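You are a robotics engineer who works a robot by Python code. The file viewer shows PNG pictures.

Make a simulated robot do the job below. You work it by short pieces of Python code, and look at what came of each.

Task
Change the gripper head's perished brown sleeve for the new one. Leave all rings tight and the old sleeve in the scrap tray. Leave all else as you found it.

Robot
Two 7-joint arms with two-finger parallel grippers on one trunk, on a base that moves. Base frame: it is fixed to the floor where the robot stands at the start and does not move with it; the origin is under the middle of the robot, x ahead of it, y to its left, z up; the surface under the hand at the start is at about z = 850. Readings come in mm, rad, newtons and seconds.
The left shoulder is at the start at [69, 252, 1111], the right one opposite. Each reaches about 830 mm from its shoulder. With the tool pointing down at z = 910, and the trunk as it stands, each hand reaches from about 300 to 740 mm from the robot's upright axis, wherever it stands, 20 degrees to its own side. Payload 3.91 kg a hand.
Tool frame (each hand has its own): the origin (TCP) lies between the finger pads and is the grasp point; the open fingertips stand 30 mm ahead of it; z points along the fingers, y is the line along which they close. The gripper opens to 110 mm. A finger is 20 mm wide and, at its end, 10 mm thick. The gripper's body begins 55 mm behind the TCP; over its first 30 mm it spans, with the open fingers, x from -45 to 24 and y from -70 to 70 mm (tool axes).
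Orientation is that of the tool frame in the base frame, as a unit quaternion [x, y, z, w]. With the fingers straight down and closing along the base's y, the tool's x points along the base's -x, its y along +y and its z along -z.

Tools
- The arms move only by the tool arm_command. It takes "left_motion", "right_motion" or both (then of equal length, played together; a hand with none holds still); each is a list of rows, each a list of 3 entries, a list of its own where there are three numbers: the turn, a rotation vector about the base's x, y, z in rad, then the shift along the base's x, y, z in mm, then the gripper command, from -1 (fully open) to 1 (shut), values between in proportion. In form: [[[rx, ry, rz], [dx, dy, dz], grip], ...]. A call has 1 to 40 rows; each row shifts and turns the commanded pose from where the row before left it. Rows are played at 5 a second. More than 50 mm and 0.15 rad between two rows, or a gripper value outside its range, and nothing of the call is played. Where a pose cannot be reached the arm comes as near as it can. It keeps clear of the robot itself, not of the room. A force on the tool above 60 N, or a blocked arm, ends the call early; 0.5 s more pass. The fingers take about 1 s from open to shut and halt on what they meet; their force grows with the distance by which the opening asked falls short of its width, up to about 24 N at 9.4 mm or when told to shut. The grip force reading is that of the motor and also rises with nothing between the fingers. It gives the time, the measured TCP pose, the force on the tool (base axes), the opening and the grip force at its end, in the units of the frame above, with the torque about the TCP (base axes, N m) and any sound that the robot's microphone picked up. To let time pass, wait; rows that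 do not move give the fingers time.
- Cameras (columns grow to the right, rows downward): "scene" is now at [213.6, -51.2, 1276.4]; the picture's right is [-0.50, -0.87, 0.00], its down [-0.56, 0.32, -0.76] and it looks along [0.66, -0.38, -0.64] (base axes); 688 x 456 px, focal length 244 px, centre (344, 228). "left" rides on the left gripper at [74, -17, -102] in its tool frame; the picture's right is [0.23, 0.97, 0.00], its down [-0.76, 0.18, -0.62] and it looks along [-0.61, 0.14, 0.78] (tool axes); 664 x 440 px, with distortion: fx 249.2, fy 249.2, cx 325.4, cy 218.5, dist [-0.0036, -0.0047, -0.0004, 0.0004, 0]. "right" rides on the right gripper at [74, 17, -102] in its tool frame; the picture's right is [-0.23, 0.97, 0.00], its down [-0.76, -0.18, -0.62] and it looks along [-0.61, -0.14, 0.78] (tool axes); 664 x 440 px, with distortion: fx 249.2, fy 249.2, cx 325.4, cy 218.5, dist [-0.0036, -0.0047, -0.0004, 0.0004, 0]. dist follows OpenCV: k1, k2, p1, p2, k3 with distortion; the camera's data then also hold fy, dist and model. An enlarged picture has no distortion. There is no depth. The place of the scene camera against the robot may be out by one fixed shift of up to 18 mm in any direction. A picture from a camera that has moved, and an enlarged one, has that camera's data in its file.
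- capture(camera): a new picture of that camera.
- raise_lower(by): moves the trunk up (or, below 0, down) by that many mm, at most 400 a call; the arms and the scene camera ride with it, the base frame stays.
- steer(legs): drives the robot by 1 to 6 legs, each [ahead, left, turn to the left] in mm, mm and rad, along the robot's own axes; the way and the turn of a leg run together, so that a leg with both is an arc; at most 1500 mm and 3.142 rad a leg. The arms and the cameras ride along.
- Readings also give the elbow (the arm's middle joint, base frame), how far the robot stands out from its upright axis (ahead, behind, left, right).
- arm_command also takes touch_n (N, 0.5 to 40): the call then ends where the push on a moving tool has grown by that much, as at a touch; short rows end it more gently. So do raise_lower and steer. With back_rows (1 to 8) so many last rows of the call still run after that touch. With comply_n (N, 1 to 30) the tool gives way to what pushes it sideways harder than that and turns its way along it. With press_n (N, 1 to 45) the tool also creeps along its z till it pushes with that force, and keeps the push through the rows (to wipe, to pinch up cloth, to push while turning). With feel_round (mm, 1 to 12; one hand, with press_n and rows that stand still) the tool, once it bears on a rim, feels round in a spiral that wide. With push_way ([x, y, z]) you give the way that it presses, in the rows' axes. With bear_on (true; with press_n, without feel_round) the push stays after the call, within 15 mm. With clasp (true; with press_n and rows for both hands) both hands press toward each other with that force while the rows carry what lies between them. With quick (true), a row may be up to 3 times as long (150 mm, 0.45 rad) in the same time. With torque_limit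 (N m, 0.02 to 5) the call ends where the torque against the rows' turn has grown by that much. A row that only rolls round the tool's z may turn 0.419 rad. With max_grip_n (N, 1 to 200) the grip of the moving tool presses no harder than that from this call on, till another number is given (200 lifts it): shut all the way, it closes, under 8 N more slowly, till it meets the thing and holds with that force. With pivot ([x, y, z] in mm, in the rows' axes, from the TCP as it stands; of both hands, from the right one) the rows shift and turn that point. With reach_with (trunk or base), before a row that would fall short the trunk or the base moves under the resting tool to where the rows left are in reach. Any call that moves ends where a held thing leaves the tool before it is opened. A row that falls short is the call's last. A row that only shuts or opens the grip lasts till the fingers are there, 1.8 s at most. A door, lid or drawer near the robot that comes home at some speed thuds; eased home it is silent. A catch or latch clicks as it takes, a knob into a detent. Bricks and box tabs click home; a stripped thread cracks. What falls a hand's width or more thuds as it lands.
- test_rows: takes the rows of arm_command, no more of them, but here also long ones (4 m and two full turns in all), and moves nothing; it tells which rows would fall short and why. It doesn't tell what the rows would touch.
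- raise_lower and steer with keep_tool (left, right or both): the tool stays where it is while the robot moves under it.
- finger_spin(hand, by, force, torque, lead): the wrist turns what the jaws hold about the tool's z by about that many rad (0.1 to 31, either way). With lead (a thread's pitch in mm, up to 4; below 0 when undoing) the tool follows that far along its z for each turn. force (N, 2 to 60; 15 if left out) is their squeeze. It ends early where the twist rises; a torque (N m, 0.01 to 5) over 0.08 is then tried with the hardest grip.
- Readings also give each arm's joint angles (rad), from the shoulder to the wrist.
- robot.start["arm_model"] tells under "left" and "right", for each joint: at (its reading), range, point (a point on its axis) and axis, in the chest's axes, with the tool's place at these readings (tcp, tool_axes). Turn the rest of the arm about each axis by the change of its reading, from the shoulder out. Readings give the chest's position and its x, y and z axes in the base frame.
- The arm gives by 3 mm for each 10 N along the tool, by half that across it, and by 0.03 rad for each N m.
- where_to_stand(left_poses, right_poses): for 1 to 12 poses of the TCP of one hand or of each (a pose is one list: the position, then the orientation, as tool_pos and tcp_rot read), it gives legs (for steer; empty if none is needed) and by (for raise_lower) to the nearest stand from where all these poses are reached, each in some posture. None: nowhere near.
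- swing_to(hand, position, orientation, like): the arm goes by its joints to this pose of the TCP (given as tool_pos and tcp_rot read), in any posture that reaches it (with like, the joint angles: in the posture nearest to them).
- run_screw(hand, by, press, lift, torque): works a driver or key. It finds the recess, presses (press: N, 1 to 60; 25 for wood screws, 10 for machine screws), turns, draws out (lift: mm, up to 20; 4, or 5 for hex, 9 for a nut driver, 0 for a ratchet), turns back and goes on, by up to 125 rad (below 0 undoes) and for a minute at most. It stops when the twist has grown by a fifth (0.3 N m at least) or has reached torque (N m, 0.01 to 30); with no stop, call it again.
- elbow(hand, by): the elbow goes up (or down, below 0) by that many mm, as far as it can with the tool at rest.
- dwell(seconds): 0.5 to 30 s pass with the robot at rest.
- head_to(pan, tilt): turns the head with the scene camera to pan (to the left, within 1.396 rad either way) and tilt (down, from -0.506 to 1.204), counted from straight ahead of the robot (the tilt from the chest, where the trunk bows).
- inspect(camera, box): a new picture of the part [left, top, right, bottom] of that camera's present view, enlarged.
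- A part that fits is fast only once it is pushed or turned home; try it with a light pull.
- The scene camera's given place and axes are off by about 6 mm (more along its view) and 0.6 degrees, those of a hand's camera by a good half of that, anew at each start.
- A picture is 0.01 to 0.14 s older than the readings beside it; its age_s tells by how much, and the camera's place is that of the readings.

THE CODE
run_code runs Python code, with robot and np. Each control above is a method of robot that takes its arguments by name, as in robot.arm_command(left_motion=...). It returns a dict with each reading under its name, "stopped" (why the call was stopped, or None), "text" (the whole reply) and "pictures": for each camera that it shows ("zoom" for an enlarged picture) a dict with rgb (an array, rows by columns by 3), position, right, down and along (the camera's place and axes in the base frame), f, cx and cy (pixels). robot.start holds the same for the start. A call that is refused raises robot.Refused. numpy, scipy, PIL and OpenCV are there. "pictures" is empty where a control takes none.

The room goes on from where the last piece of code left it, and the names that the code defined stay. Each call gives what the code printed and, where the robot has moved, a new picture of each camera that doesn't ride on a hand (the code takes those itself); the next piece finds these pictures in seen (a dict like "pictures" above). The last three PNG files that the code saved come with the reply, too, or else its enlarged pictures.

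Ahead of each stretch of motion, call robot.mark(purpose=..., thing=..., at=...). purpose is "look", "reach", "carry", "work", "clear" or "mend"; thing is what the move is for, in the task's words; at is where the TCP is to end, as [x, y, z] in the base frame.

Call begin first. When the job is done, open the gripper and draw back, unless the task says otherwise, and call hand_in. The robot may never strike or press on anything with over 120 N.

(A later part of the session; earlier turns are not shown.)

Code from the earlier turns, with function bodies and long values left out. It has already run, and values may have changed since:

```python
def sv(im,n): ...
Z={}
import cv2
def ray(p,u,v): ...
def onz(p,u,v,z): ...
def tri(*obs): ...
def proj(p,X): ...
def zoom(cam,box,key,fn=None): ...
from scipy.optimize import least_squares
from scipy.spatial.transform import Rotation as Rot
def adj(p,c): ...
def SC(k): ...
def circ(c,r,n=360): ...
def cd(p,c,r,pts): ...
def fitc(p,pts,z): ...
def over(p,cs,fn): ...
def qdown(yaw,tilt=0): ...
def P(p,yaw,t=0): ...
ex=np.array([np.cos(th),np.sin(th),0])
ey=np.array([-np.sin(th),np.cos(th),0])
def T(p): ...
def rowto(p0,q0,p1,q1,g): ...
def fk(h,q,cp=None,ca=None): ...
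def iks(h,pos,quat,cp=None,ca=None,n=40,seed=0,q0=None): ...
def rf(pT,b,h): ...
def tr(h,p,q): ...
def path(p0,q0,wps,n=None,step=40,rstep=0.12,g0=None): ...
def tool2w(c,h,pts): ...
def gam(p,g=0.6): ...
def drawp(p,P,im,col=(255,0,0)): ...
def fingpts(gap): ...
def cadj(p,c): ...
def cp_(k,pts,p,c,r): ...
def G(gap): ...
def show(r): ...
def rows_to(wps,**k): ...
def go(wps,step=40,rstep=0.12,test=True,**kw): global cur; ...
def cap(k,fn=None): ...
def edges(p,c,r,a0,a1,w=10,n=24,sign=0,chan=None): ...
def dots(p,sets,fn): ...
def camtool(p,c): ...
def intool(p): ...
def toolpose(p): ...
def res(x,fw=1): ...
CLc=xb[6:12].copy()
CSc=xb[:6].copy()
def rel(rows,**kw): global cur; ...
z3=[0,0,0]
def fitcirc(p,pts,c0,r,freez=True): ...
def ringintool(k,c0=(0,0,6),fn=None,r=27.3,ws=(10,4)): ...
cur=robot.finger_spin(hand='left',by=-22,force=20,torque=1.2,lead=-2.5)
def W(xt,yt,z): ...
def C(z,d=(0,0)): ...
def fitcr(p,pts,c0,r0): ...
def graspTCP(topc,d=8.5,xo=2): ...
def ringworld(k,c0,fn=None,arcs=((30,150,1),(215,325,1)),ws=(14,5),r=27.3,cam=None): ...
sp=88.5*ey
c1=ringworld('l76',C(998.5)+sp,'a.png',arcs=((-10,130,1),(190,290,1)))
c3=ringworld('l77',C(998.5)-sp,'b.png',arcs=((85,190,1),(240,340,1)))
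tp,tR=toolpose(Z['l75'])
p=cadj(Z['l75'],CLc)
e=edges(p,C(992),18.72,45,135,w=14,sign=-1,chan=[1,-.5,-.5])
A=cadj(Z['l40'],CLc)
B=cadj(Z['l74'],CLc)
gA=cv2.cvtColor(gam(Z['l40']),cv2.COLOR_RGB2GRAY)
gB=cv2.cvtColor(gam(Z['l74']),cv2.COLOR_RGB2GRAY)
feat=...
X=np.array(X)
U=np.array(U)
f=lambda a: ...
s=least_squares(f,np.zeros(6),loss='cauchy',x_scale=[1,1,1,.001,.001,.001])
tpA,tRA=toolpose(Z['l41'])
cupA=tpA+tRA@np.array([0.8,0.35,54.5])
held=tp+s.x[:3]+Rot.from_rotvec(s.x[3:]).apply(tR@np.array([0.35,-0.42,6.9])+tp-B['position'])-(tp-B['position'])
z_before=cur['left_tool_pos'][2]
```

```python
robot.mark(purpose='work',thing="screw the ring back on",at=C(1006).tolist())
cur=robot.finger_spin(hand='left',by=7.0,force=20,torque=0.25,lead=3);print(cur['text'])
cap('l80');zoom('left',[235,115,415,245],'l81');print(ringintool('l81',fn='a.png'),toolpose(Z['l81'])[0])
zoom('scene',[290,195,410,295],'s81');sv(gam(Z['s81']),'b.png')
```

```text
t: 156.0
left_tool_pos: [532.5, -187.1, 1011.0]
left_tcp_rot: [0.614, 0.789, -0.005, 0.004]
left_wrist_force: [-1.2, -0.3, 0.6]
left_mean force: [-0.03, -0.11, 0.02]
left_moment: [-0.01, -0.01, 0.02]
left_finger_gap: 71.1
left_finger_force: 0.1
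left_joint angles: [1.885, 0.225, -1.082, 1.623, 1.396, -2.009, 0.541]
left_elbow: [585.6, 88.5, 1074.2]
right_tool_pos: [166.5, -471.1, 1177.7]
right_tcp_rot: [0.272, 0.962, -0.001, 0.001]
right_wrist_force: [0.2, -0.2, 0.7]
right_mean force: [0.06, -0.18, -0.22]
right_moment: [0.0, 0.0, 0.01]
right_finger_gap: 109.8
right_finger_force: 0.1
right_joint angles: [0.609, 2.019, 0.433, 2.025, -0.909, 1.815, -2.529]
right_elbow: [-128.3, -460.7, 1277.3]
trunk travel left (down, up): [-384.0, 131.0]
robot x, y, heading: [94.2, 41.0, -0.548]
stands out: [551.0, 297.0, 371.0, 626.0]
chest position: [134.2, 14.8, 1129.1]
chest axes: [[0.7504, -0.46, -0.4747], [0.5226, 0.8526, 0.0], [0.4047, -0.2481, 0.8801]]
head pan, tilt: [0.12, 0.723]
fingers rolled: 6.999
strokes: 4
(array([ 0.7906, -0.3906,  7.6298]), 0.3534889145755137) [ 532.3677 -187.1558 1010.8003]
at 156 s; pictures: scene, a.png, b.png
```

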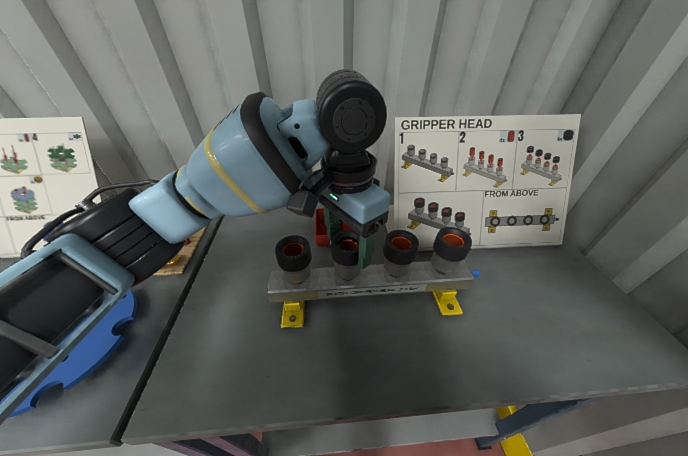

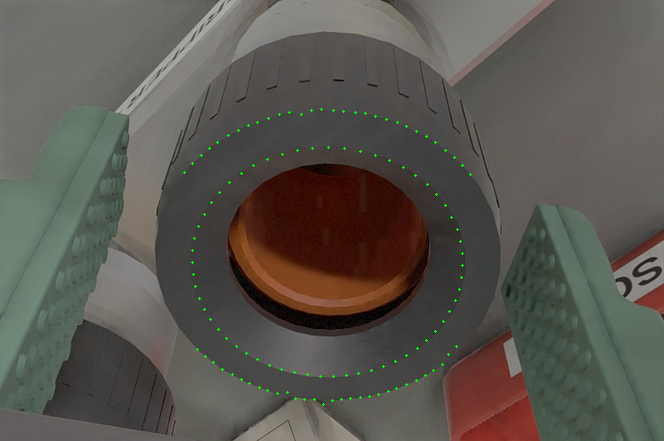

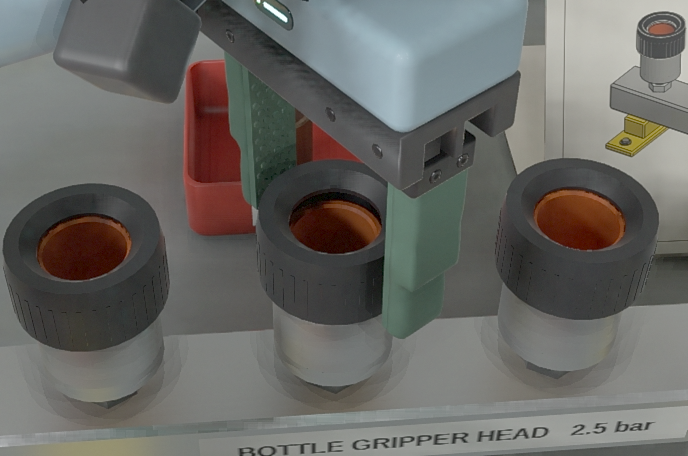

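```python
robot.mark(purpose='work',thing="screw the ring tight",at=C(1006).tolist())
cur=robot.elbow(hand='left',by=95);show(cur)
cap('l82');zoom('left',[235,115,415,245],'l83');print(ringintool('l83',c0=(0.5,-0.4,7.5),fn='a.png'),toolpose(Z['l83']))
```

```text
stop None t 157.4 pos [533.5, -188.6, 1010.8] rot [0.613, 0.79, -0.005, 0.004] F [0.1, -0.4, 1.1] M [0.0, 0.03, 0.03] gap 71.1 gf 0.1
  q [2.182, 0.314, -1.499, 1.623, 1.691, -1.662, 0.546] elbow [596.8, 113.6, 1166.2] chest [134.7, 14.7, 1132.8]
(array([ 0.8972, -0.6513,  6.3882]), 0.2878629131180449) (array([ 532.7091, -187.7468, 1011.1531]), array([[-0.2476,  0.9689,  0.0019],
       [ 0.9688,  0.2476, -0.0117],
       [-0.0117, -0.0012, -0.9999]]))
at 157 s; pictures: scene, a.png
```

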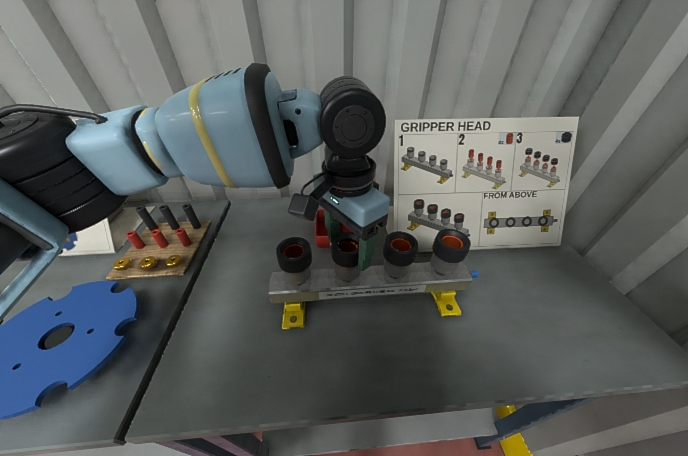

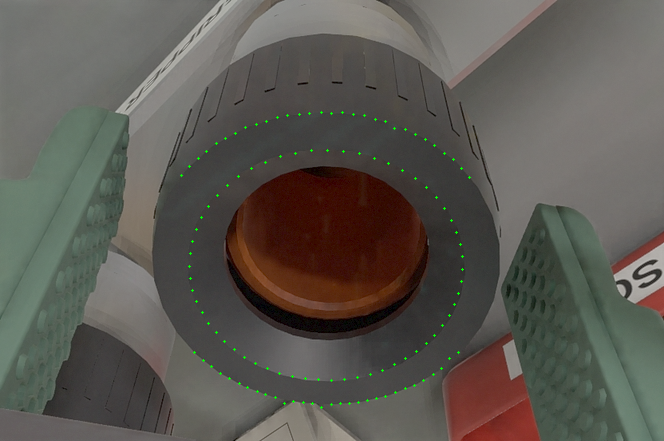

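```python
rel([[[0.0117,0.0019,0],[-0.45,0.7,0],G(71)]])
cur=robot.finger_spin(hand='left',by=18,force=20,torque=0.8,lead=3);print(cur['text'])
cap('l84');zoom('left',[235,115,415,245],'l85');print(ringintool('l85',fn='a.png'),toolpose(Z['l85'])[0])
zoom('scene',[290,195,410,295],'s85');sv(gam(Z['s85']),'b.png')
```

```text
stop None t 158.1 pos [533.3, -187.3, 1013.1] rot [0.613, 0.79, -0.002, -0.001] F [0.6, -0.3, -1.1] M [-0.03, 0.04, 0.01] gap 71.1 gf 0.0
  q [2.183, 0.311, -1.497, 1.614, 1.7, -1.674, 0.545] elbow [595.2, 115.9, 1166.4] chest [134.4, 14.8, 1132.7]
t: 210.7
left_tool_pos: [533.3, -188.4, 1006.4]
left_tcp_rot: [0.741, 0.671, 0.001, -0.001]
left_wrist_force: [0.1, 0.5, -0.2]
left_mean force: [0.29, -0.03, -0.41]
left_moment: [0.01, 0.0, 0.0]
left_finger_gap: 71.5
left_finger_force: 0.1
left_joint angles: [1.848, 0.215, -1.075, 1.618, 1.367, -2.023, 0.183]
left_elbow: [583.7, 87.1, 1068.6]
right_tool_pos: [166.2, -471.3, 1178.0]
right_tcp_rot: [0.272, 0.962, -0.001, 0.001]
right_wrist_force: [-0.7, -0.9, 0.3]
right_mean force: [-0.14, -0.21, 0.02]
right_moment: [-0.04, 0.01, 0.02]
right_finger_gap: 109.8
right_finger_force: 0.0
right_joint angles: [0.6, 2.012, 0.424, 2.035, -0.918, 1.805, -2.527]
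right_elbow: [-130.3, -470.2, 1282.3]
trunk travel left (down, up): [-388.0, 127.0]
robot x, y, heading: [94.2, 41.0, -0.548]
stands out: [556.0, 295.0, 368.0, 627.0]
chest position: [134.4, 14.8, 1132.7]
chest axes: [[0.7532, -0.4617, -0.4684], [0.5226, 0.8526, 0.0], [0.3994, -0.2448, 0.8835]]
head pan, tilt: [0.12, 0.723]
fingers rolled: 12.915
strokes: 7
stopped: the twist at the wrist rose to the torque asked for
(array([ 0.8396, -0.4074,  7.4721]), 0.21681332783864088) [ 532.3219 -188.417  1006.7752]
at 211 s; pictures: scene, a.png, b.png
```

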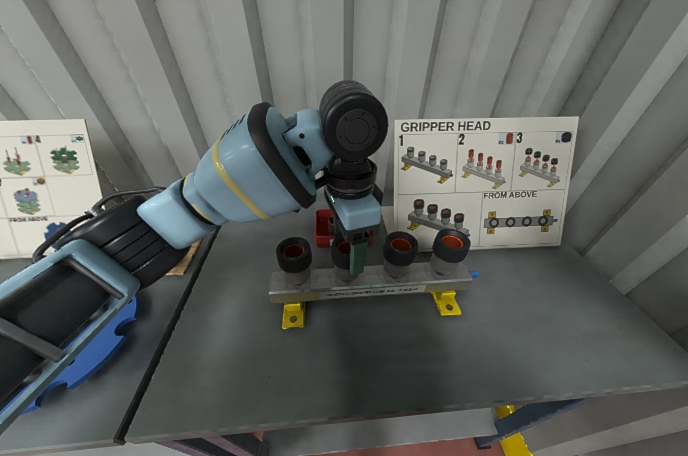

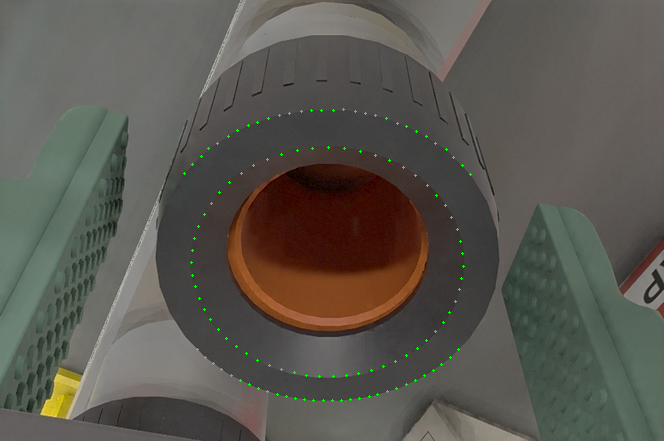

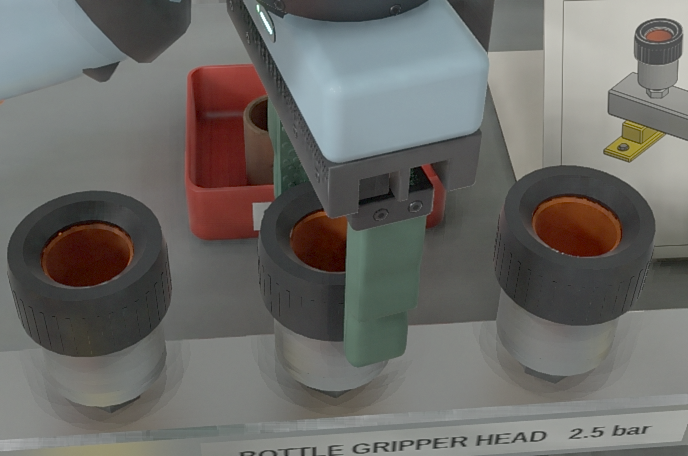

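```python
p0=np.array(cur['left_tool_pos']);q0=cur['left_tcp_rot']
end=W(490,45,1085)
robot.mark(purpose='clear',thing="gripper head",at=end.tolist())
go([(p0+[0,0,40],q0,G(76),2),(W(540,15,1075),qdown(-1.25),G(95),3),(end,qdown(-0.6),-1,5)])
cap('l90','a.png');print(toolpose(Z['l90'])[0])
zoom('scene',[260,195,485,335],'s90');sv(gam(Z['s90'],0.8),'b.png')
```

```text
stop None t 213.1 pos [475.9, -123.7, 1086.0] rot [0.294, 0.956, 0.0, 0.002] F [0.4, -0.2, 0.0] M [0.01, -0.02, -0.02] gap 109.6 gf 0.0
  q [2.409, 0.421, -1.445, 1.885, 1.943, -1.719, 1.464] elbow [590.5, 156.4, 1217.8] chest [135.1, 13.0, 1122.4]
[ 474.3183 -122.8945 1085.2642]
at 213 s; pictures: scene, a.png, b.png
```

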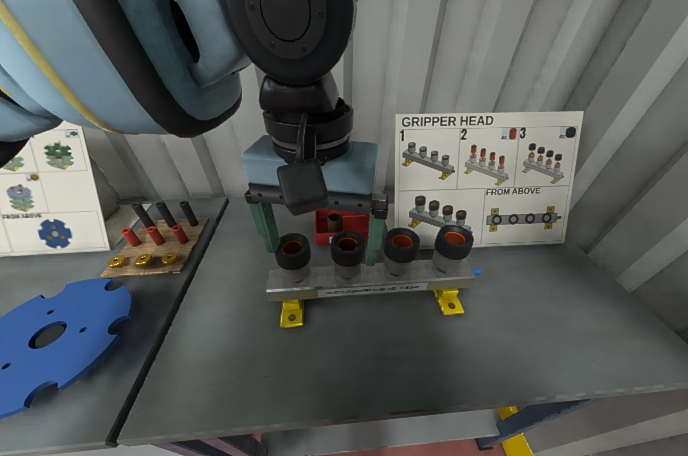

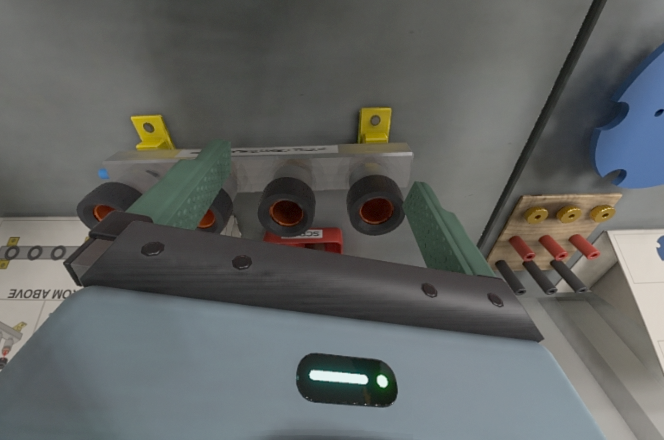

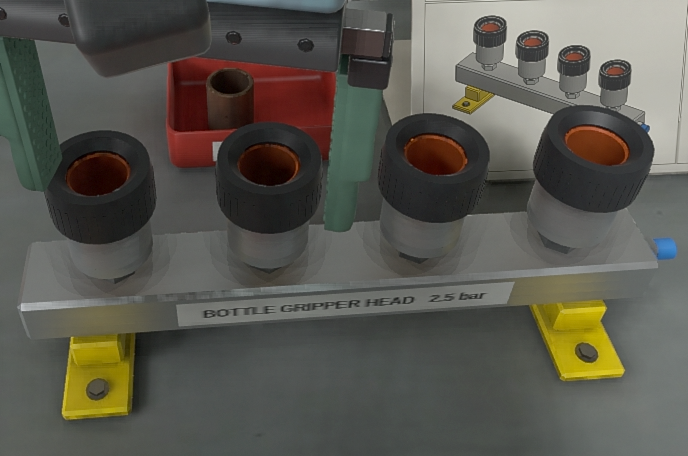

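```python
tiles=[]
for i in range(4):
    cc=C(970)+(1-i)*88.7*ey
    u,v=proj(cadj(seen['scene'],CSc),cc+[0,0,-3])[0]
    k='s9%d'%(i+1);zoom('scene',[int(u-50),int(v-35),int(u+50),int(v+35)],k);p=cadj(Z[k],CSc)
    cb=cc.copy();
    for w in(14,4):
        e=edges(p,cb,27.5,45 if i<3 else 60,135 if i<3 else 150,w=w,sign=1,n=40);xy,sd=fitcirc(p,e,cb,27.5,False);cb[:2]=xy
    ct=cc+[0,0,29]
    for w in(14,4):
        e2=edges(p,ct,27.3,235,315,w=w,sign=1,n=40);xy,sd2=fitcirc(p,e2,ct,27.3,False);ct[:2]=xy
    cu=cc+[0,0,-34]
    for w in(12,4):
        e3=edges(p,cu,23.2,50 if i<3 else 70,130 if i<3 else 140,w=w,sign=-1,n=40);xy,sd3=fitcirc(p,e3,cu,23.2,False);cu[:2]=xy
    f=lambda a:np.array([a@ex,a@ey]).round(2)
    print(i+1,'ring bottom',f(cb),round(sd,2),'ring top',f(ct),round(sd2,2),'cup bottom',f(cu),round(sd3,2))
    im=gam(p)
    for q in np.r_[e,e2,e3]: cv2.circle(im,(int(round(q[0])),int(round(q[1]))),1,(0,255,0),-1)
    tiles.append(im[:,170:520])
sv(np.concatenate(tiles,1),'a.png')
```

```text
1 ring bottom [563.82  95.11] 0.09 ring top [564.28  94.95] 0.08 cup bottom [562.87  94.83] 0.22
2 ring bottom [564.12   5.51] 0.25 ring top [564.24   5.2 ] 0.27 cup bottom [563.3    5.66] 0.22
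3 ring bottom [564.75 -83.93] 0.12 ring top [565.   -83.81] 0.05 cup bottom [563.75 -83.39] 0.21
4 ring bottom [ 565.23 -173.12] 0.21 ring top [ 565.41 -172.95] 0.19 cup bottom [ 564.19 -172.36] 0.21
at 213 s; pictures: a.png
```

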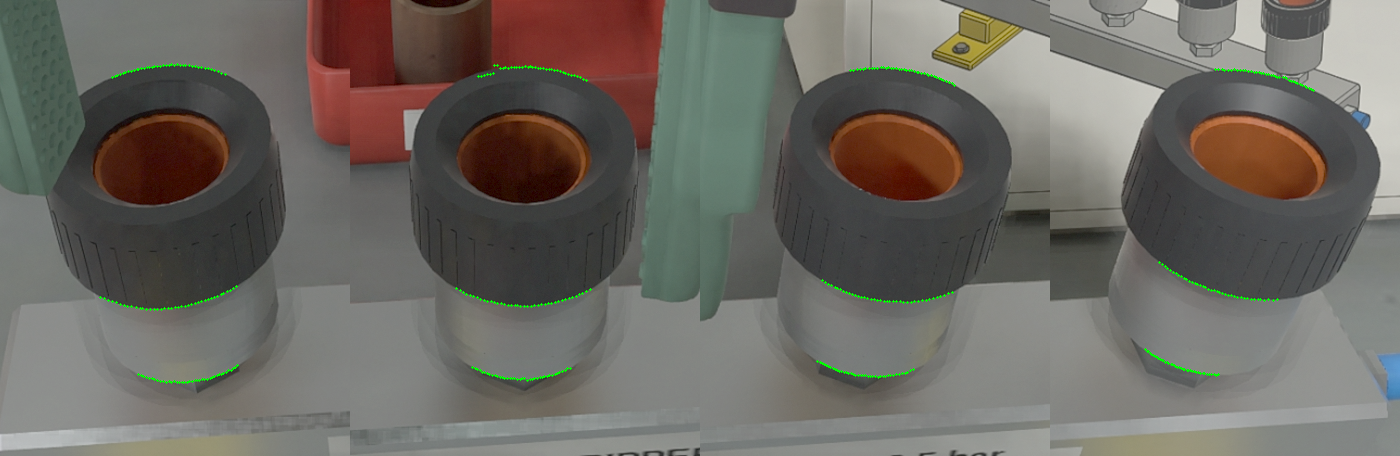

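Request:
hand_in()

```text
Handed in.
```

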